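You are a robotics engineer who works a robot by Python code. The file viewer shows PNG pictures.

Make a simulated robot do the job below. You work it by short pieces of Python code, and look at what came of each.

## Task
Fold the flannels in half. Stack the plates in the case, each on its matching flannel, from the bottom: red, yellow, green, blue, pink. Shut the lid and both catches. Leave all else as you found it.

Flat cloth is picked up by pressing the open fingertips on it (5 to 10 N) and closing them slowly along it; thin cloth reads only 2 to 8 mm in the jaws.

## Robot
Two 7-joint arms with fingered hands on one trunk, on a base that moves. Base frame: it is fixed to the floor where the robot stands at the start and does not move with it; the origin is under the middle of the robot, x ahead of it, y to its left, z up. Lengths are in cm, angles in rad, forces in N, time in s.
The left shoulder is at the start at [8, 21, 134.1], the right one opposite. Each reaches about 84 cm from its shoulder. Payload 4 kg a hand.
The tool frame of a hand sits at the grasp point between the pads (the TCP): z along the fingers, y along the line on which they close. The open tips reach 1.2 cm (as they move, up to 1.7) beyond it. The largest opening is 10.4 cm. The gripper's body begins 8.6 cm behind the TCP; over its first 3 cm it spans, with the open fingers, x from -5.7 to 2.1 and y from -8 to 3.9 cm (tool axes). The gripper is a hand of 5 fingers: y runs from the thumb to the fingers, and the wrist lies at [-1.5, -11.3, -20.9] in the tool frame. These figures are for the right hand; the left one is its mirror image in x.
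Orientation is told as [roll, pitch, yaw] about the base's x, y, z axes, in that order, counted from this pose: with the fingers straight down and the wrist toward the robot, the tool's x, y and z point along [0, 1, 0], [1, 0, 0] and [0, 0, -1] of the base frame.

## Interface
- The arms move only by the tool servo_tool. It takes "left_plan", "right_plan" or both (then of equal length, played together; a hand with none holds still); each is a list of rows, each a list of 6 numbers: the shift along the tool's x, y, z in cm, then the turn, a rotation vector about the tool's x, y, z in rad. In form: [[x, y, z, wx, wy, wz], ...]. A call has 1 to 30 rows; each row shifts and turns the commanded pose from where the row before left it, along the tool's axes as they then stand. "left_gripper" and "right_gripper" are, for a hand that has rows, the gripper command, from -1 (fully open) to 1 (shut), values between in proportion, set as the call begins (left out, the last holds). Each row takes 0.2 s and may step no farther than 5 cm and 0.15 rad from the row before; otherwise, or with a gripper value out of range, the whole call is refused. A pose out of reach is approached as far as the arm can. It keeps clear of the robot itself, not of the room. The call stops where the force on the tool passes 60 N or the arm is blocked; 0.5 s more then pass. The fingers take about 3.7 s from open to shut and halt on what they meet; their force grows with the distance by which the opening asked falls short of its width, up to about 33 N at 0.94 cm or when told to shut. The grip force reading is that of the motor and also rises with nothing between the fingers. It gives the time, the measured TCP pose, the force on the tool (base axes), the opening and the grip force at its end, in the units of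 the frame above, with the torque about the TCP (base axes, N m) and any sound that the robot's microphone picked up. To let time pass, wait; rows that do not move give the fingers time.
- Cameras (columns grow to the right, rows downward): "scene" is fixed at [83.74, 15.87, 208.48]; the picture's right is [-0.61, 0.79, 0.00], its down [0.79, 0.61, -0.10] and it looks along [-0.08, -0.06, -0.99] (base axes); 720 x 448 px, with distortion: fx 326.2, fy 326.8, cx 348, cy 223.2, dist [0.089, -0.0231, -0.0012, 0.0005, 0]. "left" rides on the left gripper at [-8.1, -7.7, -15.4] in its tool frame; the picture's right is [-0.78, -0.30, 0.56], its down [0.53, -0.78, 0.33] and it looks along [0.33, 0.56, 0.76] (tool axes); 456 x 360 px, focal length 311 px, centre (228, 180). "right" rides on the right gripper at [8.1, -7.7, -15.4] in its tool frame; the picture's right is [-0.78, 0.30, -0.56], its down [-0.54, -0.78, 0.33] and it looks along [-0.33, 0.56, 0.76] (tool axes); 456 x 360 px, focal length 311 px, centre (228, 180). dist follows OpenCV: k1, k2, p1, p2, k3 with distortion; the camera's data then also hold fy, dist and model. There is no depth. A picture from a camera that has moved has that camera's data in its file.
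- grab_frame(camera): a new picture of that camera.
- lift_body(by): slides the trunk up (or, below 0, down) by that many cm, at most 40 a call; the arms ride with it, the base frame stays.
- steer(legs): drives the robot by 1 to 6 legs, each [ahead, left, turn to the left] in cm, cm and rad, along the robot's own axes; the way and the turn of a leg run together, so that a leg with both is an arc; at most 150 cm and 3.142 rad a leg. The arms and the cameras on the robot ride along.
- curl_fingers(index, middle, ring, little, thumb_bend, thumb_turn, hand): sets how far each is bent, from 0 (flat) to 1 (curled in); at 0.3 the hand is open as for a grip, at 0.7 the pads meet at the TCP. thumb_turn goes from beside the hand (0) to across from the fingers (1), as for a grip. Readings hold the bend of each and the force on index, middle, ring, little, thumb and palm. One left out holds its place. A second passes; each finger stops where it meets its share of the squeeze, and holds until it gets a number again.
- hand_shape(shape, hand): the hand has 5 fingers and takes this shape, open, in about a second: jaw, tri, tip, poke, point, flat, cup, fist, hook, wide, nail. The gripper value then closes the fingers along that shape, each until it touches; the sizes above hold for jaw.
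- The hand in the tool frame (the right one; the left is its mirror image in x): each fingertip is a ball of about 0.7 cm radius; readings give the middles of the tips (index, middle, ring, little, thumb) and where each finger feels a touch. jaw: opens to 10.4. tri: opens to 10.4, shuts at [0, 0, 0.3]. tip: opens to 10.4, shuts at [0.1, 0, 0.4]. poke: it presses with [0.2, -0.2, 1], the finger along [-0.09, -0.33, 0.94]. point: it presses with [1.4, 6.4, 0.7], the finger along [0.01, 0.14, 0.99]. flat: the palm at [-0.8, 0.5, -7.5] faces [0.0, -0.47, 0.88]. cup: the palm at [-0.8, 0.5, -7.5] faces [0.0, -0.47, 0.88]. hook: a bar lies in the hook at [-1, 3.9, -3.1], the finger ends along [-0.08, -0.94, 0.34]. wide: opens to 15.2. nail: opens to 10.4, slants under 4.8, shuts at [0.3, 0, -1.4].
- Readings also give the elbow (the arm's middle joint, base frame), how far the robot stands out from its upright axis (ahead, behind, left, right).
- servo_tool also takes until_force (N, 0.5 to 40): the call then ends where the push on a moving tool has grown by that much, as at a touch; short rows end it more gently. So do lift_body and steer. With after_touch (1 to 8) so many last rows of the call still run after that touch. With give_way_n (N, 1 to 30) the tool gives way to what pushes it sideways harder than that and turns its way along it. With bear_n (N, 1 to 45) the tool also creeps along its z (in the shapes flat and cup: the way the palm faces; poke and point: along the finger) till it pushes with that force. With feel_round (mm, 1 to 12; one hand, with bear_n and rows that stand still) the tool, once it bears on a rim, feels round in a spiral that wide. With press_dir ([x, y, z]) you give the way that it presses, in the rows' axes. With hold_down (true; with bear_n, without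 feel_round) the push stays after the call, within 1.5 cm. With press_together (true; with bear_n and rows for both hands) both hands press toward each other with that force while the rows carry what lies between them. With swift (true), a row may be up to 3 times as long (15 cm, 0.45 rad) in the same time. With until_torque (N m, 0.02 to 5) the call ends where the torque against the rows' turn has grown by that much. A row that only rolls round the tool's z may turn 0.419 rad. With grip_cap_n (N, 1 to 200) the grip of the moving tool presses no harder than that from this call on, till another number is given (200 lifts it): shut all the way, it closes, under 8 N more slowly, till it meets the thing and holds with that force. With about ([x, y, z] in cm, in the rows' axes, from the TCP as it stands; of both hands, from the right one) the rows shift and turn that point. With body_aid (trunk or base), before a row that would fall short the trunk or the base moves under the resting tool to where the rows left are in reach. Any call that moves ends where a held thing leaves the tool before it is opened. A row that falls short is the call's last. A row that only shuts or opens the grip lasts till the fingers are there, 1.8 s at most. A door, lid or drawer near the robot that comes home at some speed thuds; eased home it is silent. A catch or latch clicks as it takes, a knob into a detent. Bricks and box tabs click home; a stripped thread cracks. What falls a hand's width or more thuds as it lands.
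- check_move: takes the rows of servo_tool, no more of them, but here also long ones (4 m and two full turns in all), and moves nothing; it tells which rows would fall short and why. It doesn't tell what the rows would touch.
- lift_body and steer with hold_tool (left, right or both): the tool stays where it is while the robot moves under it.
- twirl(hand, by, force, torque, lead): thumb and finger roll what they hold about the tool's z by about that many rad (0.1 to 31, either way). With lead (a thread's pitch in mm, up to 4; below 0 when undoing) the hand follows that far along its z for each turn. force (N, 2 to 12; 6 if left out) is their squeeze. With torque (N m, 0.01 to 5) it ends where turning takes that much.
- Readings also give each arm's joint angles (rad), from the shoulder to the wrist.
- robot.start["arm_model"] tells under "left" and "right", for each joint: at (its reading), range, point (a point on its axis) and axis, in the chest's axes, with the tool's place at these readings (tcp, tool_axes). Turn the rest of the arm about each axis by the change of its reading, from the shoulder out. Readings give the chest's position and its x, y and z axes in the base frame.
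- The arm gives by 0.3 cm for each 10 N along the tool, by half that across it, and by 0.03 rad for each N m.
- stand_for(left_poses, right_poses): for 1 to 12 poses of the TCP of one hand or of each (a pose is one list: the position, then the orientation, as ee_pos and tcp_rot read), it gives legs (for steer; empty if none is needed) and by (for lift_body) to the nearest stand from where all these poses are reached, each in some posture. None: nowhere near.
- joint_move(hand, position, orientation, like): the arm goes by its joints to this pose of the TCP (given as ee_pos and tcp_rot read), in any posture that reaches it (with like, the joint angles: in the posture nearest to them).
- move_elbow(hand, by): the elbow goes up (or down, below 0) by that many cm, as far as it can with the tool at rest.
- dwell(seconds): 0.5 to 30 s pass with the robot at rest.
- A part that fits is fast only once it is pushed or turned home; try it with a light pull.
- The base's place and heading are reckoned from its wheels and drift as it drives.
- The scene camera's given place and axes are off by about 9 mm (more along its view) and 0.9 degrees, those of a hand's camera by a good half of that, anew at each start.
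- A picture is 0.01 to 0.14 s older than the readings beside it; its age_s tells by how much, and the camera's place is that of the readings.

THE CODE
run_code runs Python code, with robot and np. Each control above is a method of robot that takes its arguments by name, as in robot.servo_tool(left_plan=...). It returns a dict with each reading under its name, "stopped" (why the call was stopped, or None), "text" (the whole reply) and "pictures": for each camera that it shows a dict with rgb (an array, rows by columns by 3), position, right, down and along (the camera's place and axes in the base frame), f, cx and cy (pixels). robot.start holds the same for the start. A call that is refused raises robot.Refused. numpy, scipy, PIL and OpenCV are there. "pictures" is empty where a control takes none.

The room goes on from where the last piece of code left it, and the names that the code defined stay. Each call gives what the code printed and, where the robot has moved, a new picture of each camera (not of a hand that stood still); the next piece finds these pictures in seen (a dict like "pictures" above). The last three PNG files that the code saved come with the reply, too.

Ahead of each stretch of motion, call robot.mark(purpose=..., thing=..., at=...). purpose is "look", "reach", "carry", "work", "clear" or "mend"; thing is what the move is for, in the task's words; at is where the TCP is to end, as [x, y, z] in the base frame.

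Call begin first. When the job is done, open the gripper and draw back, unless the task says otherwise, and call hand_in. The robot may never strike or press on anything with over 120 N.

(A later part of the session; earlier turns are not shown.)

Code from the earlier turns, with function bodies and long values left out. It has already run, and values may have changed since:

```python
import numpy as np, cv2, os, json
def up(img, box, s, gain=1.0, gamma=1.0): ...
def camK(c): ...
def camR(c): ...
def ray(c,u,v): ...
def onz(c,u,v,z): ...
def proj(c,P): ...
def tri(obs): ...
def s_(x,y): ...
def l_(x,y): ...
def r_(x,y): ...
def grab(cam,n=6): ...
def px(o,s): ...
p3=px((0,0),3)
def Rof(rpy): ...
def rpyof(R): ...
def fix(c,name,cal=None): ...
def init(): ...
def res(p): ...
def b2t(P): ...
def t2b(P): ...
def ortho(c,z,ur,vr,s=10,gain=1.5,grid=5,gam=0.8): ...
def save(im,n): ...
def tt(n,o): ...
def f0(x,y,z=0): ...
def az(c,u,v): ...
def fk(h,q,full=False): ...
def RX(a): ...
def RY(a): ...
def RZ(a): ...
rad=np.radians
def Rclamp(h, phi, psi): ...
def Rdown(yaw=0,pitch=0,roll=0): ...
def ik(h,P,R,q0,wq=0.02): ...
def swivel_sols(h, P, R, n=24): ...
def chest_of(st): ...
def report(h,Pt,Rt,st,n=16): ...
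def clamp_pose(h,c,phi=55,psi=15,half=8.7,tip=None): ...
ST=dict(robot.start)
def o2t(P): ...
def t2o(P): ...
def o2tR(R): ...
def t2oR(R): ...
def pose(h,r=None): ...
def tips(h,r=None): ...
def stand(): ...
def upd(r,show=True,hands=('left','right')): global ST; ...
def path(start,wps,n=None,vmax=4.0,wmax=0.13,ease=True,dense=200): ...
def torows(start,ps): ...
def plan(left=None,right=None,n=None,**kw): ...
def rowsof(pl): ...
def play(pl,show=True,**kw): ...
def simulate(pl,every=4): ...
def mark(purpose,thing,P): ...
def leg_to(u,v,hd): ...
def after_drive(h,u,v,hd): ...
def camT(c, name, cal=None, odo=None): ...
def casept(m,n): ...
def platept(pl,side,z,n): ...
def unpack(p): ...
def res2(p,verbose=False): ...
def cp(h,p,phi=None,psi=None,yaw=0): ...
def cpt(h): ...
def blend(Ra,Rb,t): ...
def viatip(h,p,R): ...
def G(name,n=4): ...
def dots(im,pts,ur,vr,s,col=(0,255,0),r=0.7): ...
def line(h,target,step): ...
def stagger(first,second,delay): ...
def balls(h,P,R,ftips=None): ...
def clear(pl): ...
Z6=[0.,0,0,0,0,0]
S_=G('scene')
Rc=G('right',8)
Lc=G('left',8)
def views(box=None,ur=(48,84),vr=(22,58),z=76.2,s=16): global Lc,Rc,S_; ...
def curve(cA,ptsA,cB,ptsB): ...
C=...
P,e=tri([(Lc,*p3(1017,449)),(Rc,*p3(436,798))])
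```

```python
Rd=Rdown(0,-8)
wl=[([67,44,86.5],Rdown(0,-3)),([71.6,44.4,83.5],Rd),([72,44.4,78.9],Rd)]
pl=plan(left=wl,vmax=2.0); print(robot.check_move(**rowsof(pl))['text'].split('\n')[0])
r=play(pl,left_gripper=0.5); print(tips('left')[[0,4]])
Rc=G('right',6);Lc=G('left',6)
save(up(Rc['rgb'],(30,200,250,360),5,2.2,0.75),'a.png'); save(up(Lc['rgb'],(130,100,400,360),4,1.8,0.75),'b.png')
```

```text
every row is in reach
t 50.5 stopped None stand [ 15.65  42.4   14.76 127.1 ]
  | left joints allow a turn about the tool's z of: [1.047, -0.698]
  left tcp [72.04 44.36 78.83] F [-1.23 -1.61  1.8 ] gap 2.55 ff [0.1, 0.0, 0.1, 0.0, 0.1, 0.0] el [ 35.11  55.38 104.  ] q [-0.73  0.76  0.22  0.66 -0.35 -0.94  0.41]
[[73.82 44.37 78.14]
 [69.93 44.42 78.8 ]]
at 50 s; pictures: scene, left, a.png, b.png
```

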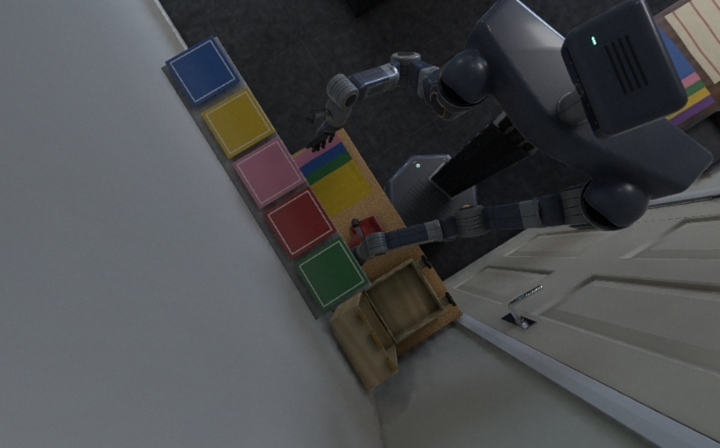

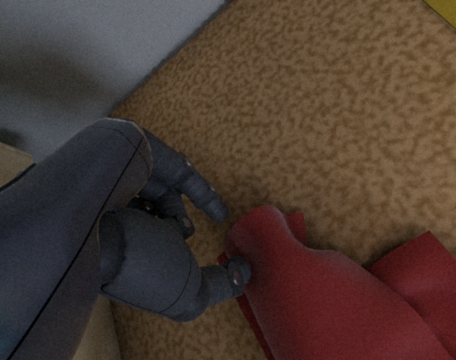

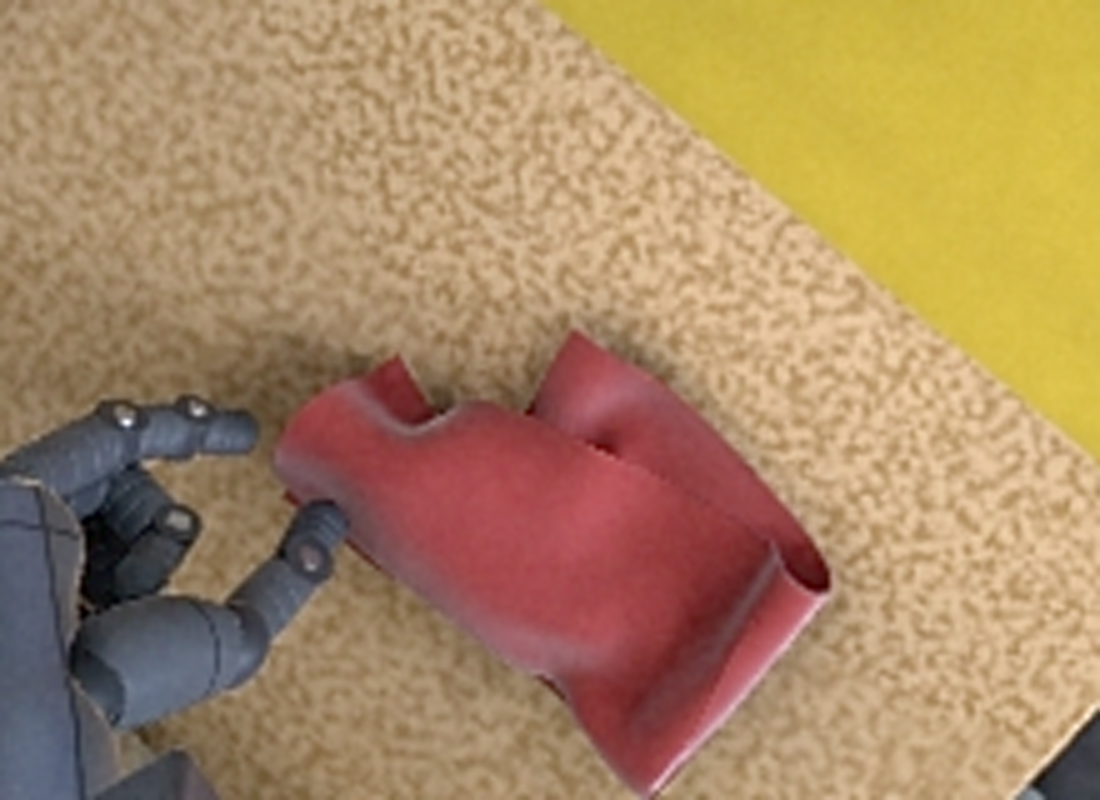

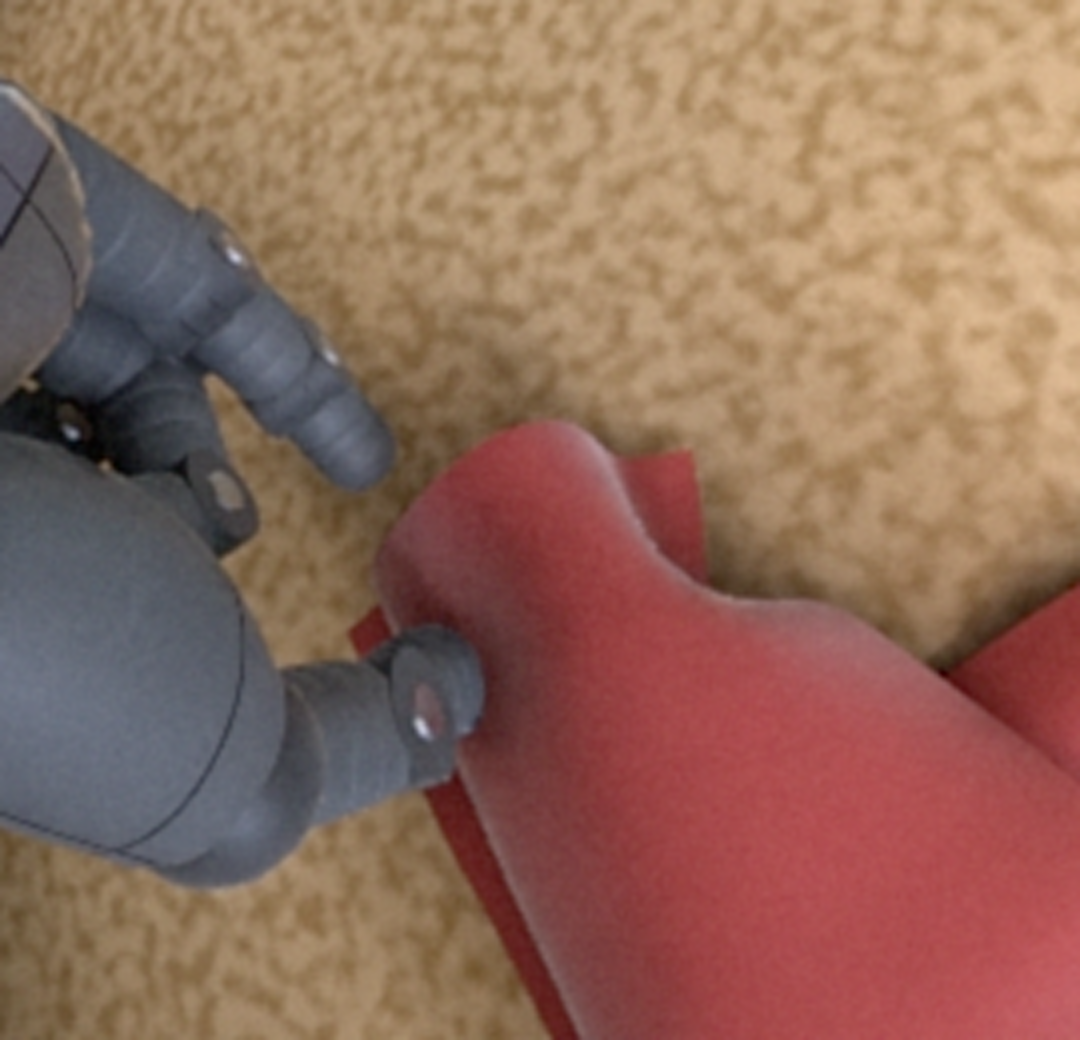

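```python
P,R=pose('left')
ps=path((P,R),[(P+[-1.0,-0.2,-0.15],R)],n=6,ease=False)
r=play({'left':ps+[ps[-1]]*3},left_gripper=1.0,grip_cap_n=14); print(tips('left')[[0,4]],ST['left_finger_force'])
Rc=G('right',6);Lc=G('left',6)
save(up(Rc['rgb'],(30,200,250,360),5,2.2,0.75),'a.png'); save(up(Lc['rgb'],(130,100,400,360),4,1.8,0.75),'b.png')
```

```text
t 52.8 stopped None stand [ 15.65  42.4   14.76 127.1 ]
  | left joints allow a turn about the tool's z of: [1.047, -0.698]
  left tcp [70.99 44.2  78.65] F [ 0.9  -0.74 -1.2 ] gap 0.0 ff [0.0, 0.1, 0.0, 0.0, 0.0, 0.0] el [ 34.1   55.52 103.3 ] q [-0.75  0.72  0.22  0.72 -0.35 -0.96  0.41]
[[71.34 43.91 78.17]
 [70.59 44.5  78.46]] 14.1
at 59 s; pictures: scene, left, a.png, b.png
```

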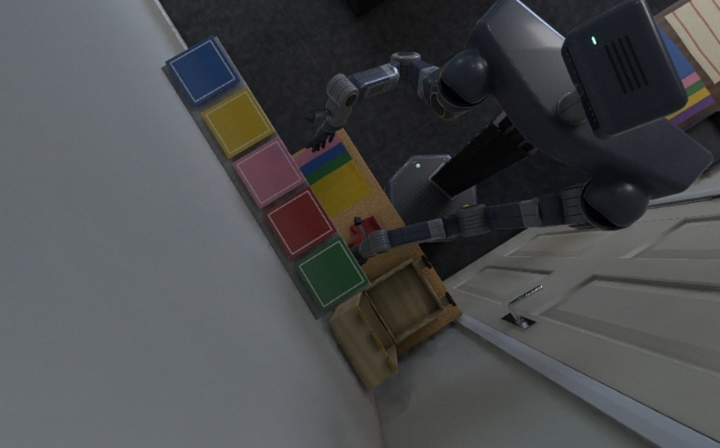

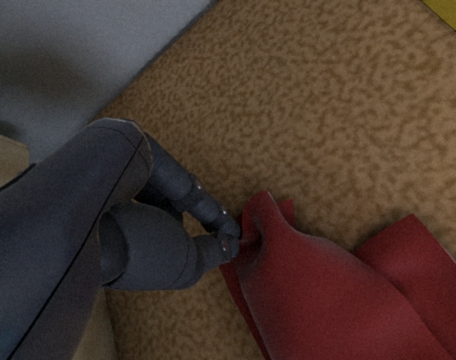

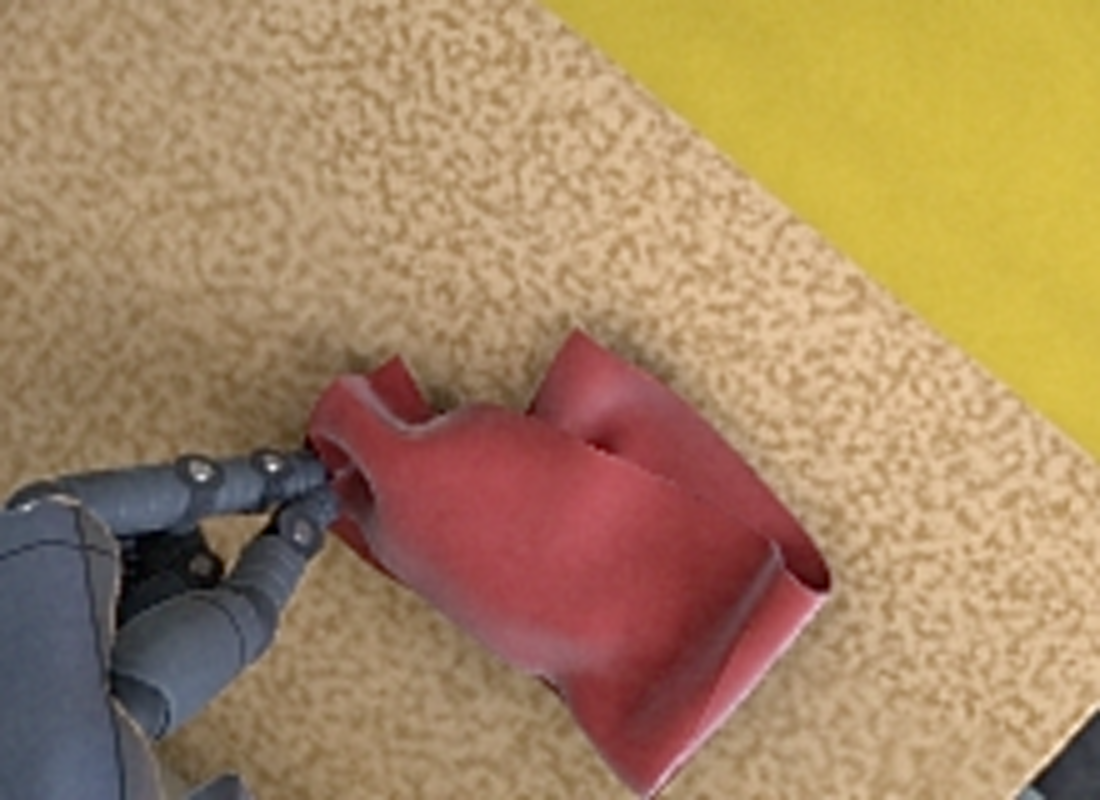

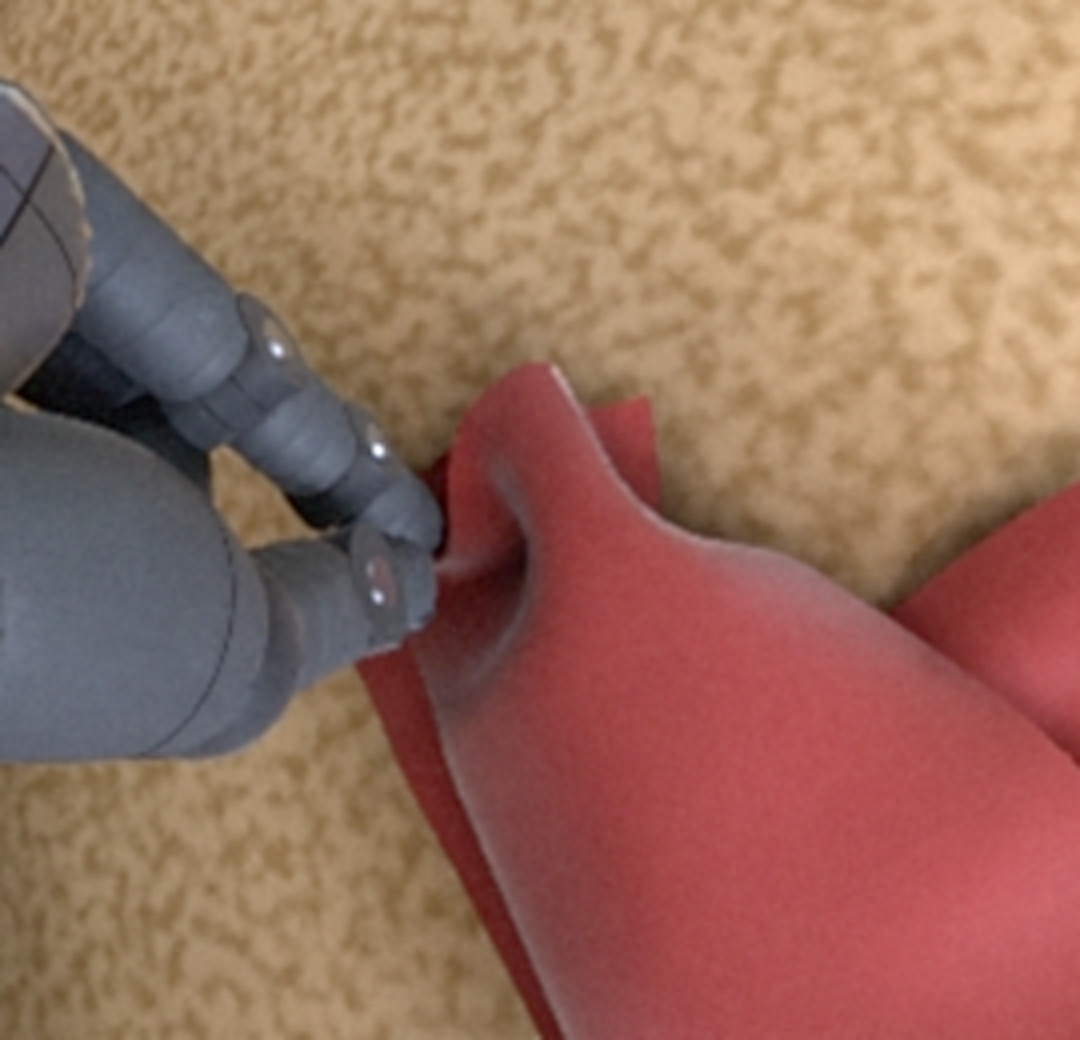

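```python
wl=[([67,44,87],Rdown(0,-3)),([62.5,44,97],Rdown(0,0)),([62,44,110],Rdown(0,0))]
mark('mend','red flannel',wl[-1][0])
r=play(plan(left=wl,vmax=2.5))
Rc=G('right',6);Lc=G('left',6)
save(up(Rc['rgb'],(0,120,300,360),4,2.2,0.75),'a.png'); save(up(Lc['rgb'],(130,100,456,360),3.5,1.8,0.75),'b.png'); save(up(G('scene',8)['rgb'],(325,195,425,295),10,2.2,0.75),'c.png')
```

```text
t 63.5 stopped None stand [ 15.65  42.4   14.76 127.07]
  | left joints allow a turn about the tool's z of: [2.618, -1.92]
  left tcp [ 62.1   44.04 110.05] F [ 1.1  -2.47 -0.3 ] gap 0.0 ff [0.0, 0.0, 0.0, 0.1, 0.0, 0.0] el [ 35.11  51.63 105.9 ] q [-0.89  0.85  0.15  1.66 -0.42 -1.88  0.25]
at 63 s; pictures: scene, left, a.png, b.png, c.png
```

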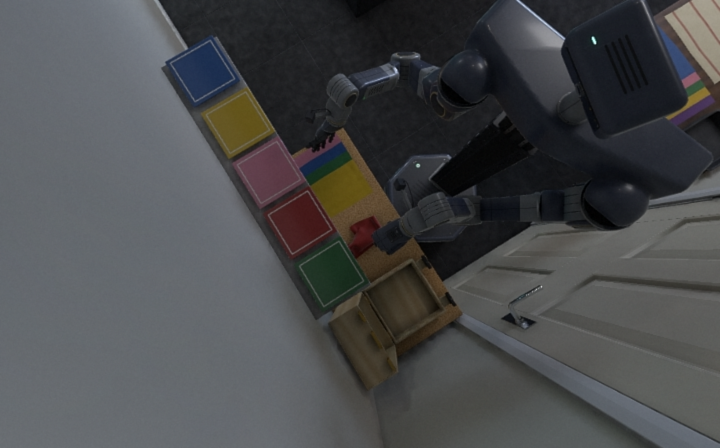

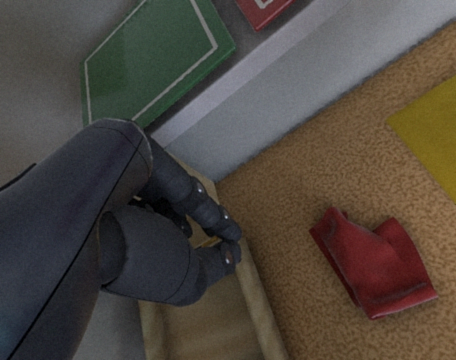

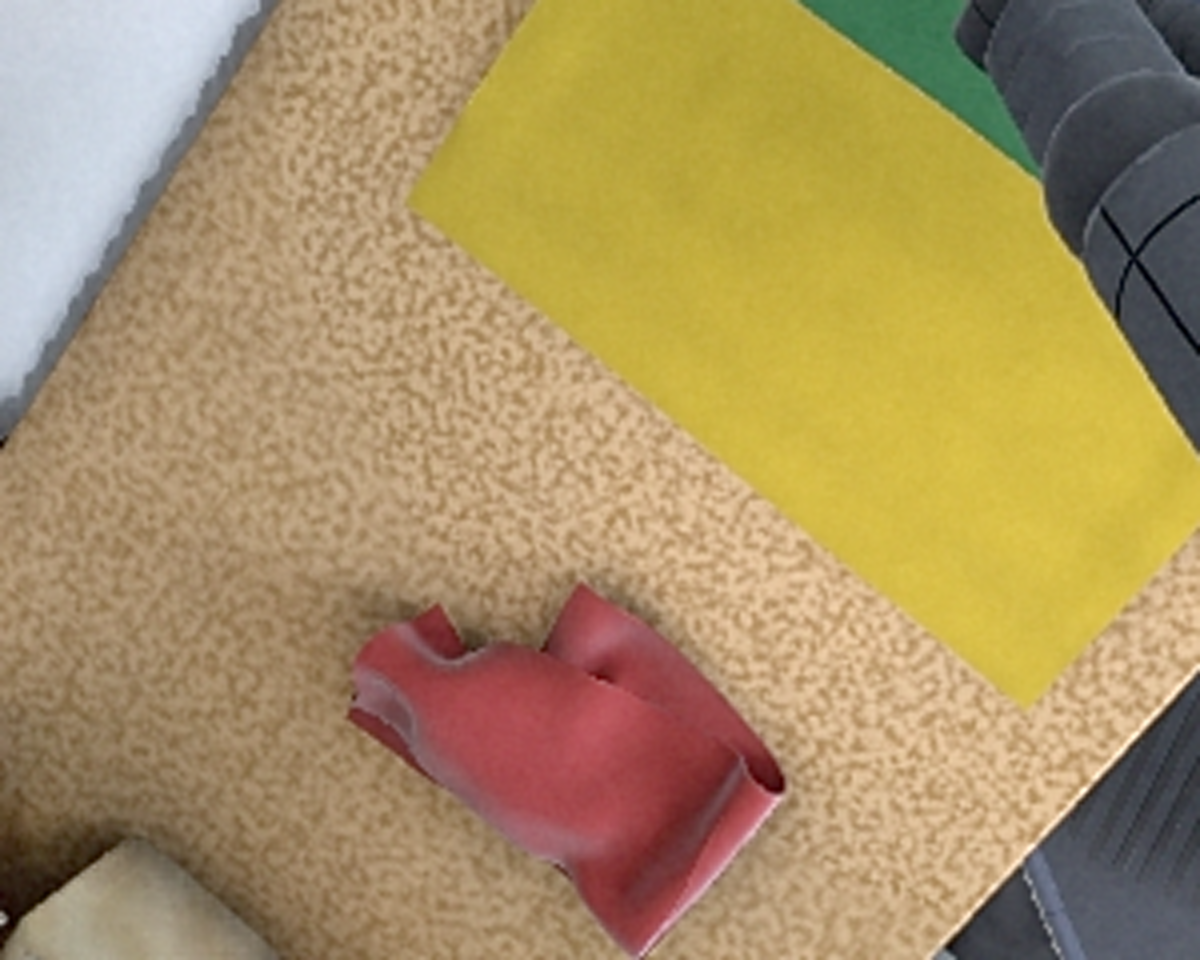

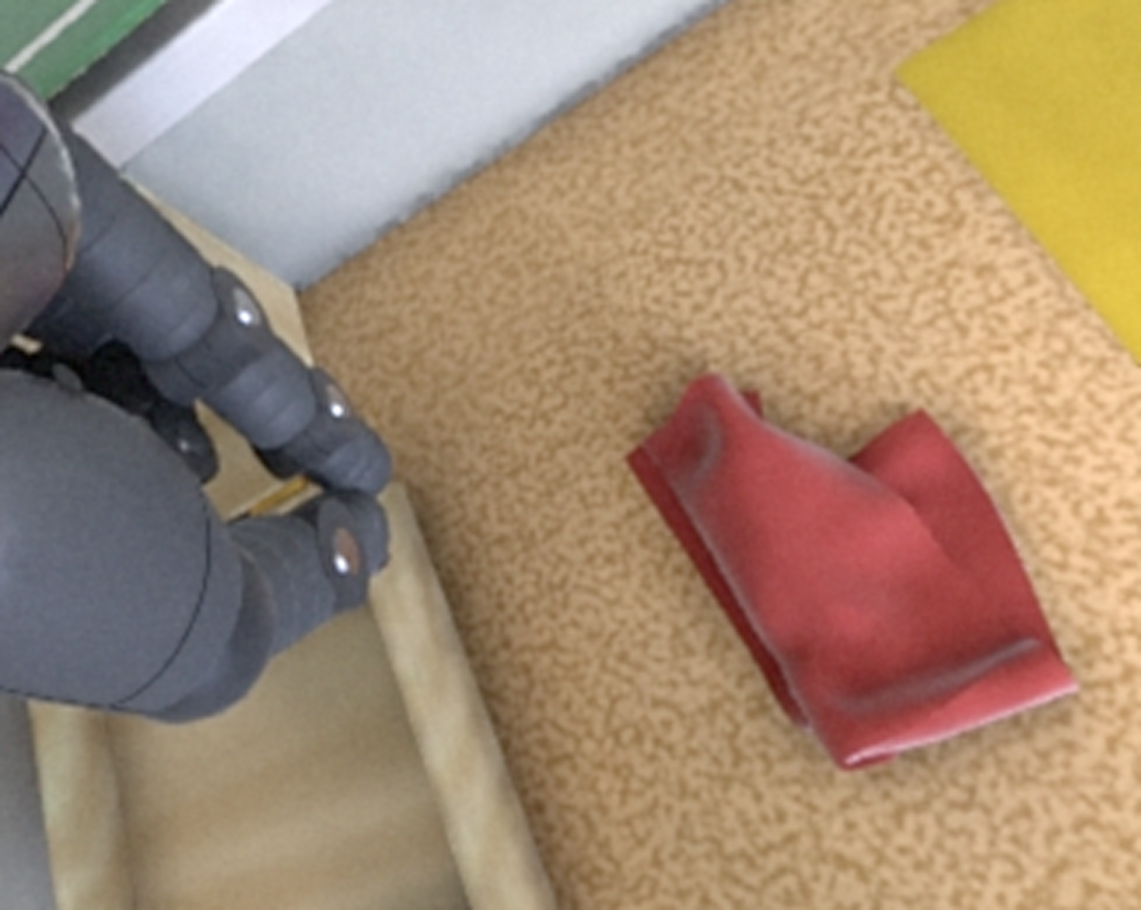

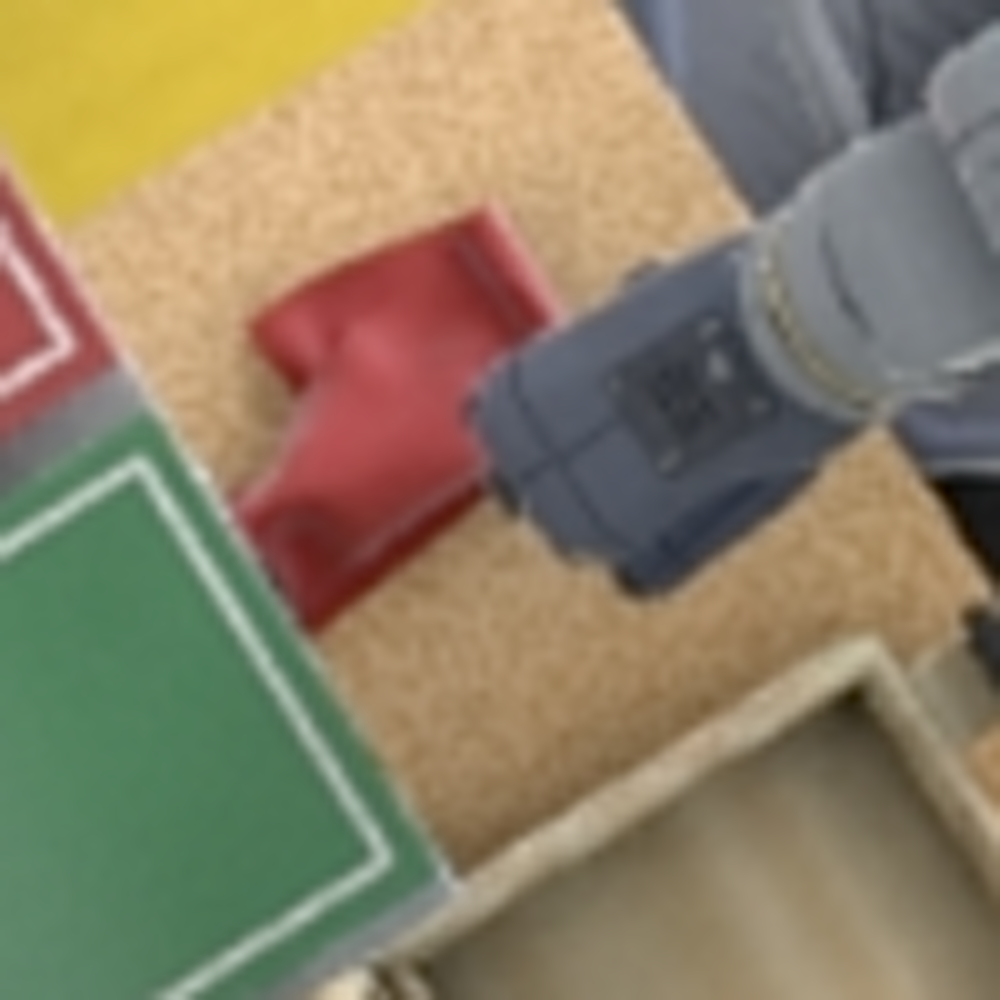

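```python
for a,b in [((627,460),(347,716))]:
    P,e=tri([(Lc,*px((130,100),3.5)(*a)),(Rc,*px((0,120),4)(*b))]); print('left corner',b2t(P),e)
print('edge',b2t(onz(Lc,*px((130,100),3.5)(795,722),75.9)),b2t(onz(Lc,*px((130,100),3.5)(627,460),75.9)))
Rd=Rdown(0,0)
wl=[([64,46.5,92],Rd),([68.3,47.4,81.5],Rd),([68.6,46.9,78.6],Rd)]
mark('mend','red flannel',[68.6,46.2,77])
r=play(plan(left=wl,vmax=3.5),left_gripper=0.5); print(tips('left')[[0,4]])
Rc=G('right',6);Lc=G('left',6)
save(up(Lc['rgb'],(130,100,400,360),4,1.8,0.75),'b.png'); ur,vr=(55,80),(30,55); save(dots(ortho(Lc,75.95,ur,vr,35,2.0,grid=2),tips('left')[[0,4]],ur,vr,35),'a.png')
```

```text
left corner [71.84 47.08 75.86] [array([-0.7, -0.8]), array([1. , 0.3])]
edge [58.87 45.69 75.9 ] [71.65 47.02 75.9 ]
t 66.6 stopped None stand [ 15.65  42.4   14.76 127.06]
  | left joints allow a turn about the tool's z of: [1.571, -1.222]
  left tcp [68.58 47.   78.51] F [ 1.74 -3.09  0.8 ] gap 2.98 ff [0.0, 0.0, 0.2, 0.0, 0.1, 0.0] el [28.48 58.03 99.6 ] q [-0.78  0.48  0.22  1.03 -0.36 -0.9   0.43]
[[70.91 46.99 78.07]
 [66.49 47.05 78.27]]
at 67 s; pictures: scene, left, b.png, a.png
```

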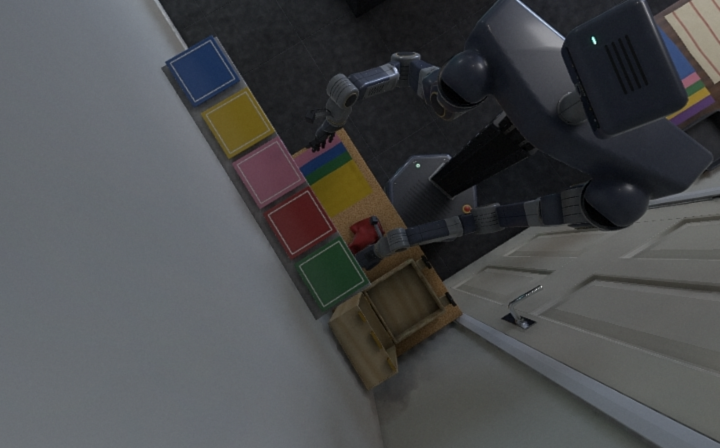

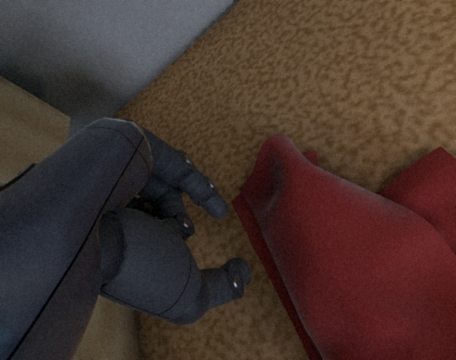

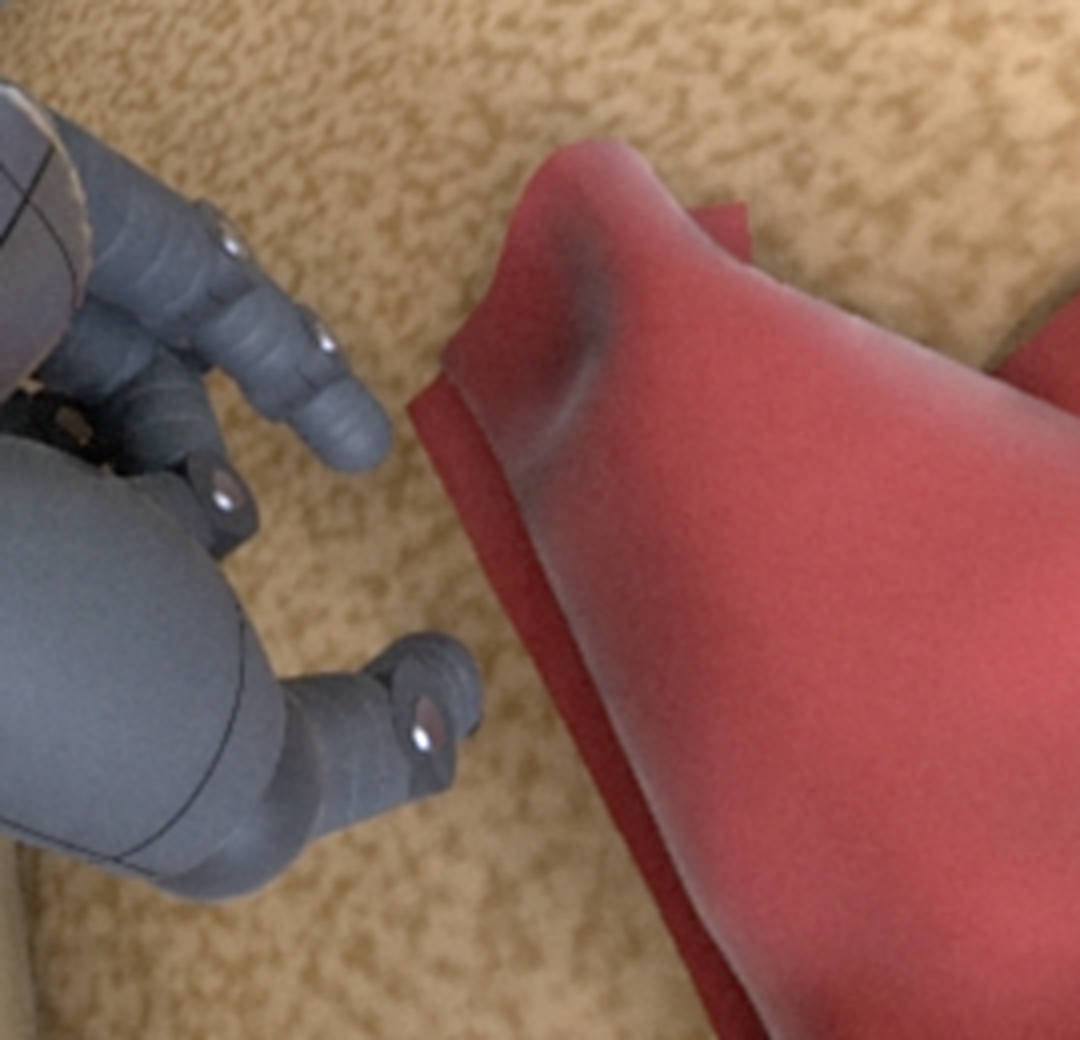

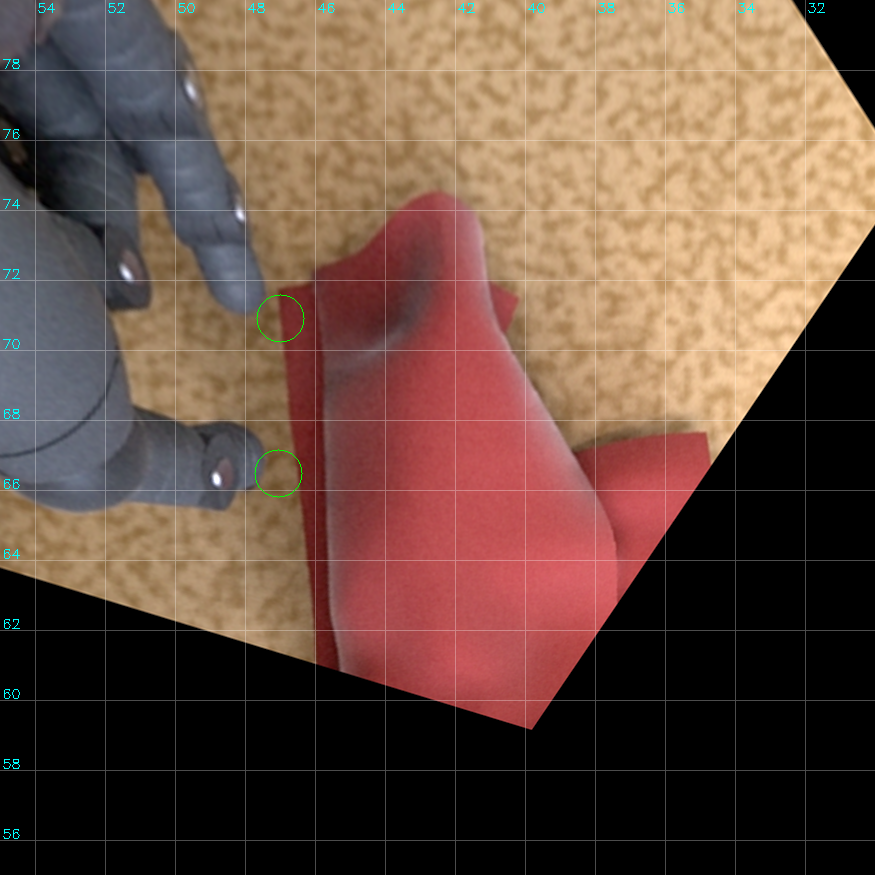

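```python
Rd=Rdown(6,-1.5)
a=([68.4,45.9,77.7],Rd); b=([68.35,45.55,77.35],Rd)
ps=path(pose('left'),[a],n=3,ease=False)+path(a,[b],n=2,ease=False)
r=play({'left':ps},show=False)
r=upd(robot.servo_tool(left_plan=[Z6]*5,bear_n=6),hands=('left',)); print(tips('left')[[0,4]])
r=upd(robot.servo_tool(left_plan=[Z6]*8,left_gripper=1.0,bear_n=6),hands=('left',)); print(tips('left')[[0,4]],ST['left_finger_force'])
P,R=pose('left')
r=play(plan(left=[(P+[0.3,2.5,2.0],R)],vmax=1.2))
Rc=G('right',6);Lc=G('left',6)
save(up(Rc['rgb'],(30,200,250,360),5,2.2,0.75),'a.png'); save(up(Lc['rgb'],(130,100,400,360),4,1.8,0.75),'b.png')
```

```text
t 69.7 stopped None stand [ 15.64  42.41  14.76 127.07]
  | left joints allow a turn about the tool's z of: [1.571, -0.873]
  left tcp [68.4  45.54 77.23] F [-1.79 -0.64  6.9 ] gap 2.38 ff [0.8, 0.0, 0.0, 0.0, 0.0, 0.1] el [ 29.31  56.95 100.2 ] q [-0.82  0.53  0.22  0.93 -0.46 -0.9   0.62]
[[70.04 45.71 76.79]
 [66.35 45.36 76.89]]
t 73.0 stopped None stand [ 15.65  42.4   14.76 127.06]
  | left joints allow a turn about the tool's z of: [1.571, -0.873]
  left tcp [68.64 45.45 77.27] F [ 2.13 -1.79  5.5 ] gap 0.0 ff [0.0, 0.1, 0.0, 0.0, 0.1, 0.0] el [ 29.4   56.98 100.2 ] q [-0.82  0.53  0.22  0.92 -0.47 -0.9   0.63]
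[[69.25 45.12 76.9 ]
 [68.59 45.76 77.09]] 13.8
t 74.5 stopped None stand [ 15.65  42.41  14.76 127.06]
  | left joints allow a turn about the tool's z of: [1.571, -1.047]
  left tcp [68.68 48.15 78.76] F [ 1.13 -4.06 -1.1 ] gap 0.0 ff [0.1, 0.0, 0.0, 0.0, 0.0, 0.1] el [28.87 57.85 99.8 ] q [-0.78  0.5   0.24  1.02 -0.41 -0.95  0.52]
at 74 s; pictures: scene, left, a.png, b.png
```

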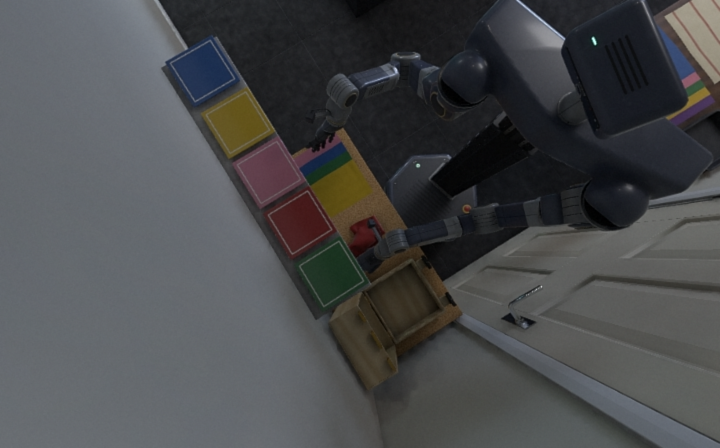

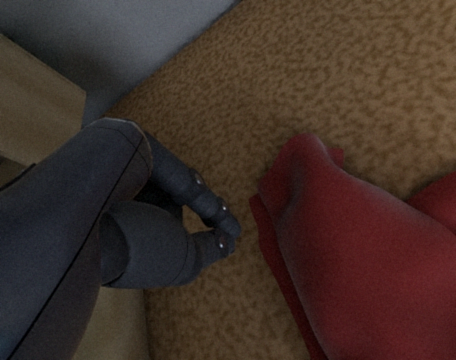

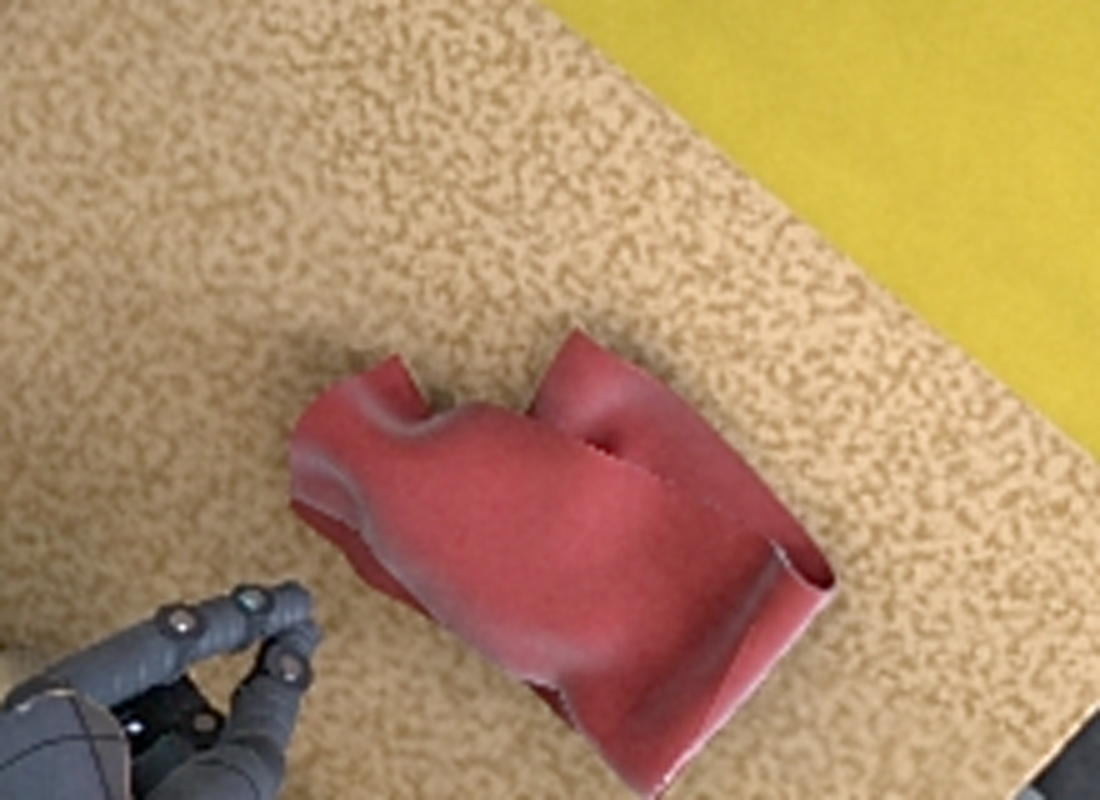

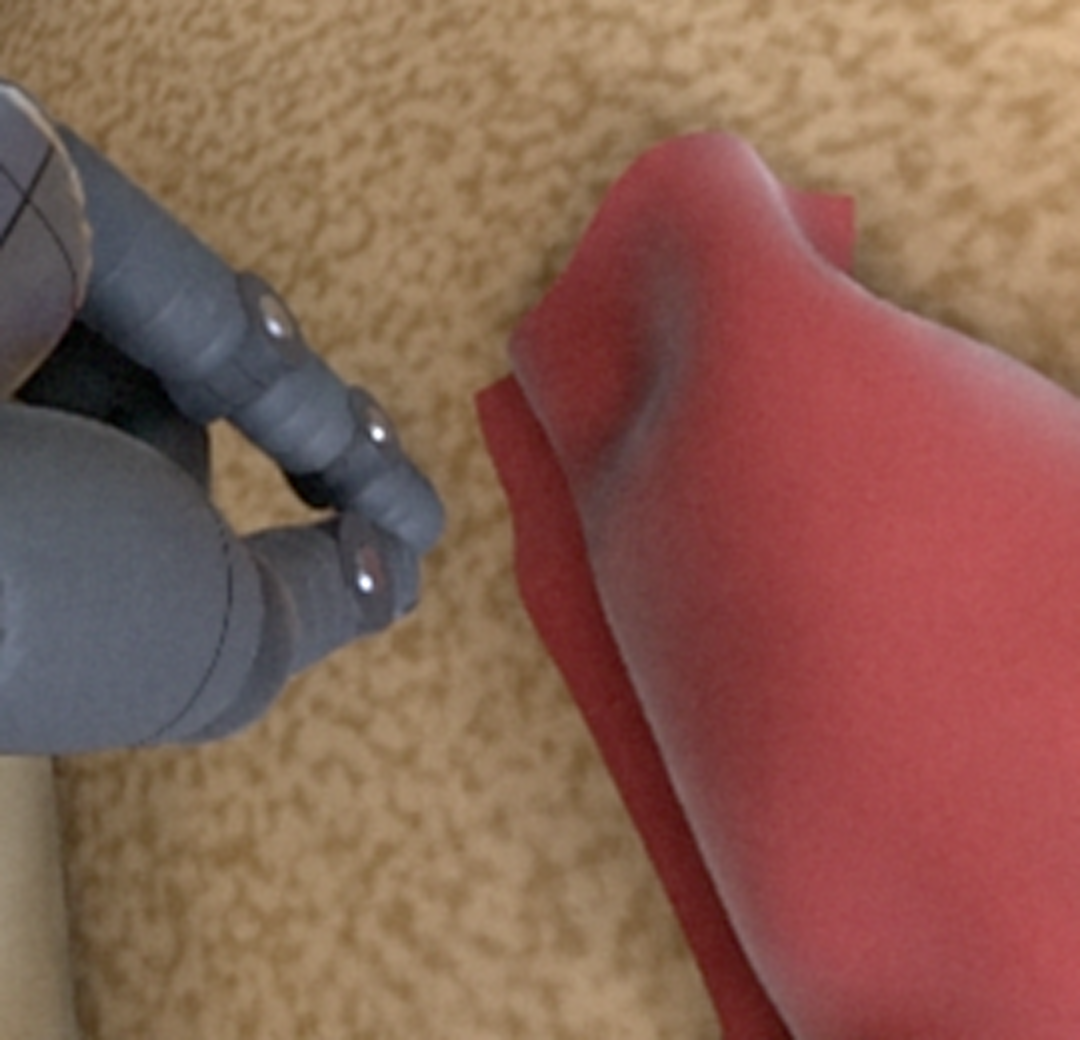

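```python
def Rx_(yaw,tilt,pitch=0): return RY(-rad(tilt))@Rdown(yaw,pitch)
mark('mend','red flannel',[70.2,43.4,78.3])
Rd=Rx_(-80,12)
wl=[([68.5,47,83],Rx_(-15,4)),([69.5,44,85],Rx_(-60,10)),([70,43.4,84],Rd)]
pl=plan(left=wl,vmax=3); simulate(pl,4); print(robot.check_move(**rowsof(pl))['text'].split('\n')[0])
pl2={'left':pl['left']+path(wl[-1],[([70.2,43.4,78.3],Rd)])}; print(robot.check_move(**rowsof(pl2))['text'].split('\n')[0])
r=play(pl,left_gripper=0.0)
r=upd(robot.hand_shape(shape='tri',hand='left'),hands=('left',)); print(ST['left_fingertips'],tips('left'))
Rc=G('right',6);Lc=G('left',6)
save(up(Rc['rgb'],(30,200,250,360),5,2.2,0.75),'a.png'); save(up(Lc['rgb'],(130,60,456,360),3.5,1.8,0.75),'b.png')
```

```text
left 0 tcp [68.64 48.02 79.38] el [28.83 57.87 99.83] wr [ 57.5   48.85 100.44] q [-0.77  0.5   0.23  1.04 -0.38 -0.94  0.46] err 0.001
left 4 tcp [68.55 46.5  83.57] el [28.09 59.63 99.18] wr [ 56.87  52.13 103.58] q [-0.68  0.45  0.17  1.21  0.   -0.93 -0.17] err 0.000
left 8 tcp [69.26 44.46 84.9 ] el [ 31.04  60.31 100.33] wr [ 60.12  54.07 104.72] q [-0.56  0.54  0.09  1.11  0.37 -1.02 -0.82] err 0.000
left 12 tcp [69.94 43.45 84.19] el [ 35.25  60.64 102.78] wr [ 64.7   54.84 104.48] q [-0.48  0.7   0.03  0.87  0.59 -1.15 -1.36] err 0.000
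left 13 tcp [70.  43.4 84. ] el [ 35.69  60.64 103.1 ] wr [ 65.16  54.83 104.36] q [-0.47  0.71  0.02  0.83  0.6  -1.16 -1.41] err 0.001
every row is in reach
every row is in reach
t 77.9 stopped None stand [ 15.65  42.4   14.76 127.06]
  | left joints allow a turn about the tool's z of: [0.698, -2.793]
  left tcp [70.03 43.36 84.01] F [ 1.19 -2.12  0.8 ] gap 5.22 ff [0.1, 0.0, 0.1, 0.0, 0.0, 0.0] el [ 35.63  60.89 102.9 ] q [-0.46  0.7  -0.    0.85  0.61 -1.17 -1.4 ]
t 78.8 stopped None stand [ 15.65  42.4   14.76 127.06]
  left tcp [70.04 43.35 84.02] F [ 1.12 -1.94  0.7 ] gap 9.63 ff [0.1, 0.0, 0.0, 0.0, 0.1, 0.0] el [ 35.63  60.89 102.9 ] q [-0.46  0.7  -0.    0.85  0.61 -1.17 -1.39]
[[-0.78, 5.49, 0.43], [0.99, 5.43, 0.36], [2.5, -0.73, -5.47], [3.66, -0.73, -6.33], [0.0, -5.93, 0.28]] [[70.32 37.81 83.63]
 [72.   38.17 84.06]
 [71.21 44.5  89.85]
 [72.15 44.7  90.93]
 [69.09 49.19 83.54]]
at 79 s; pictures: scene, left, a.png, b.png
```

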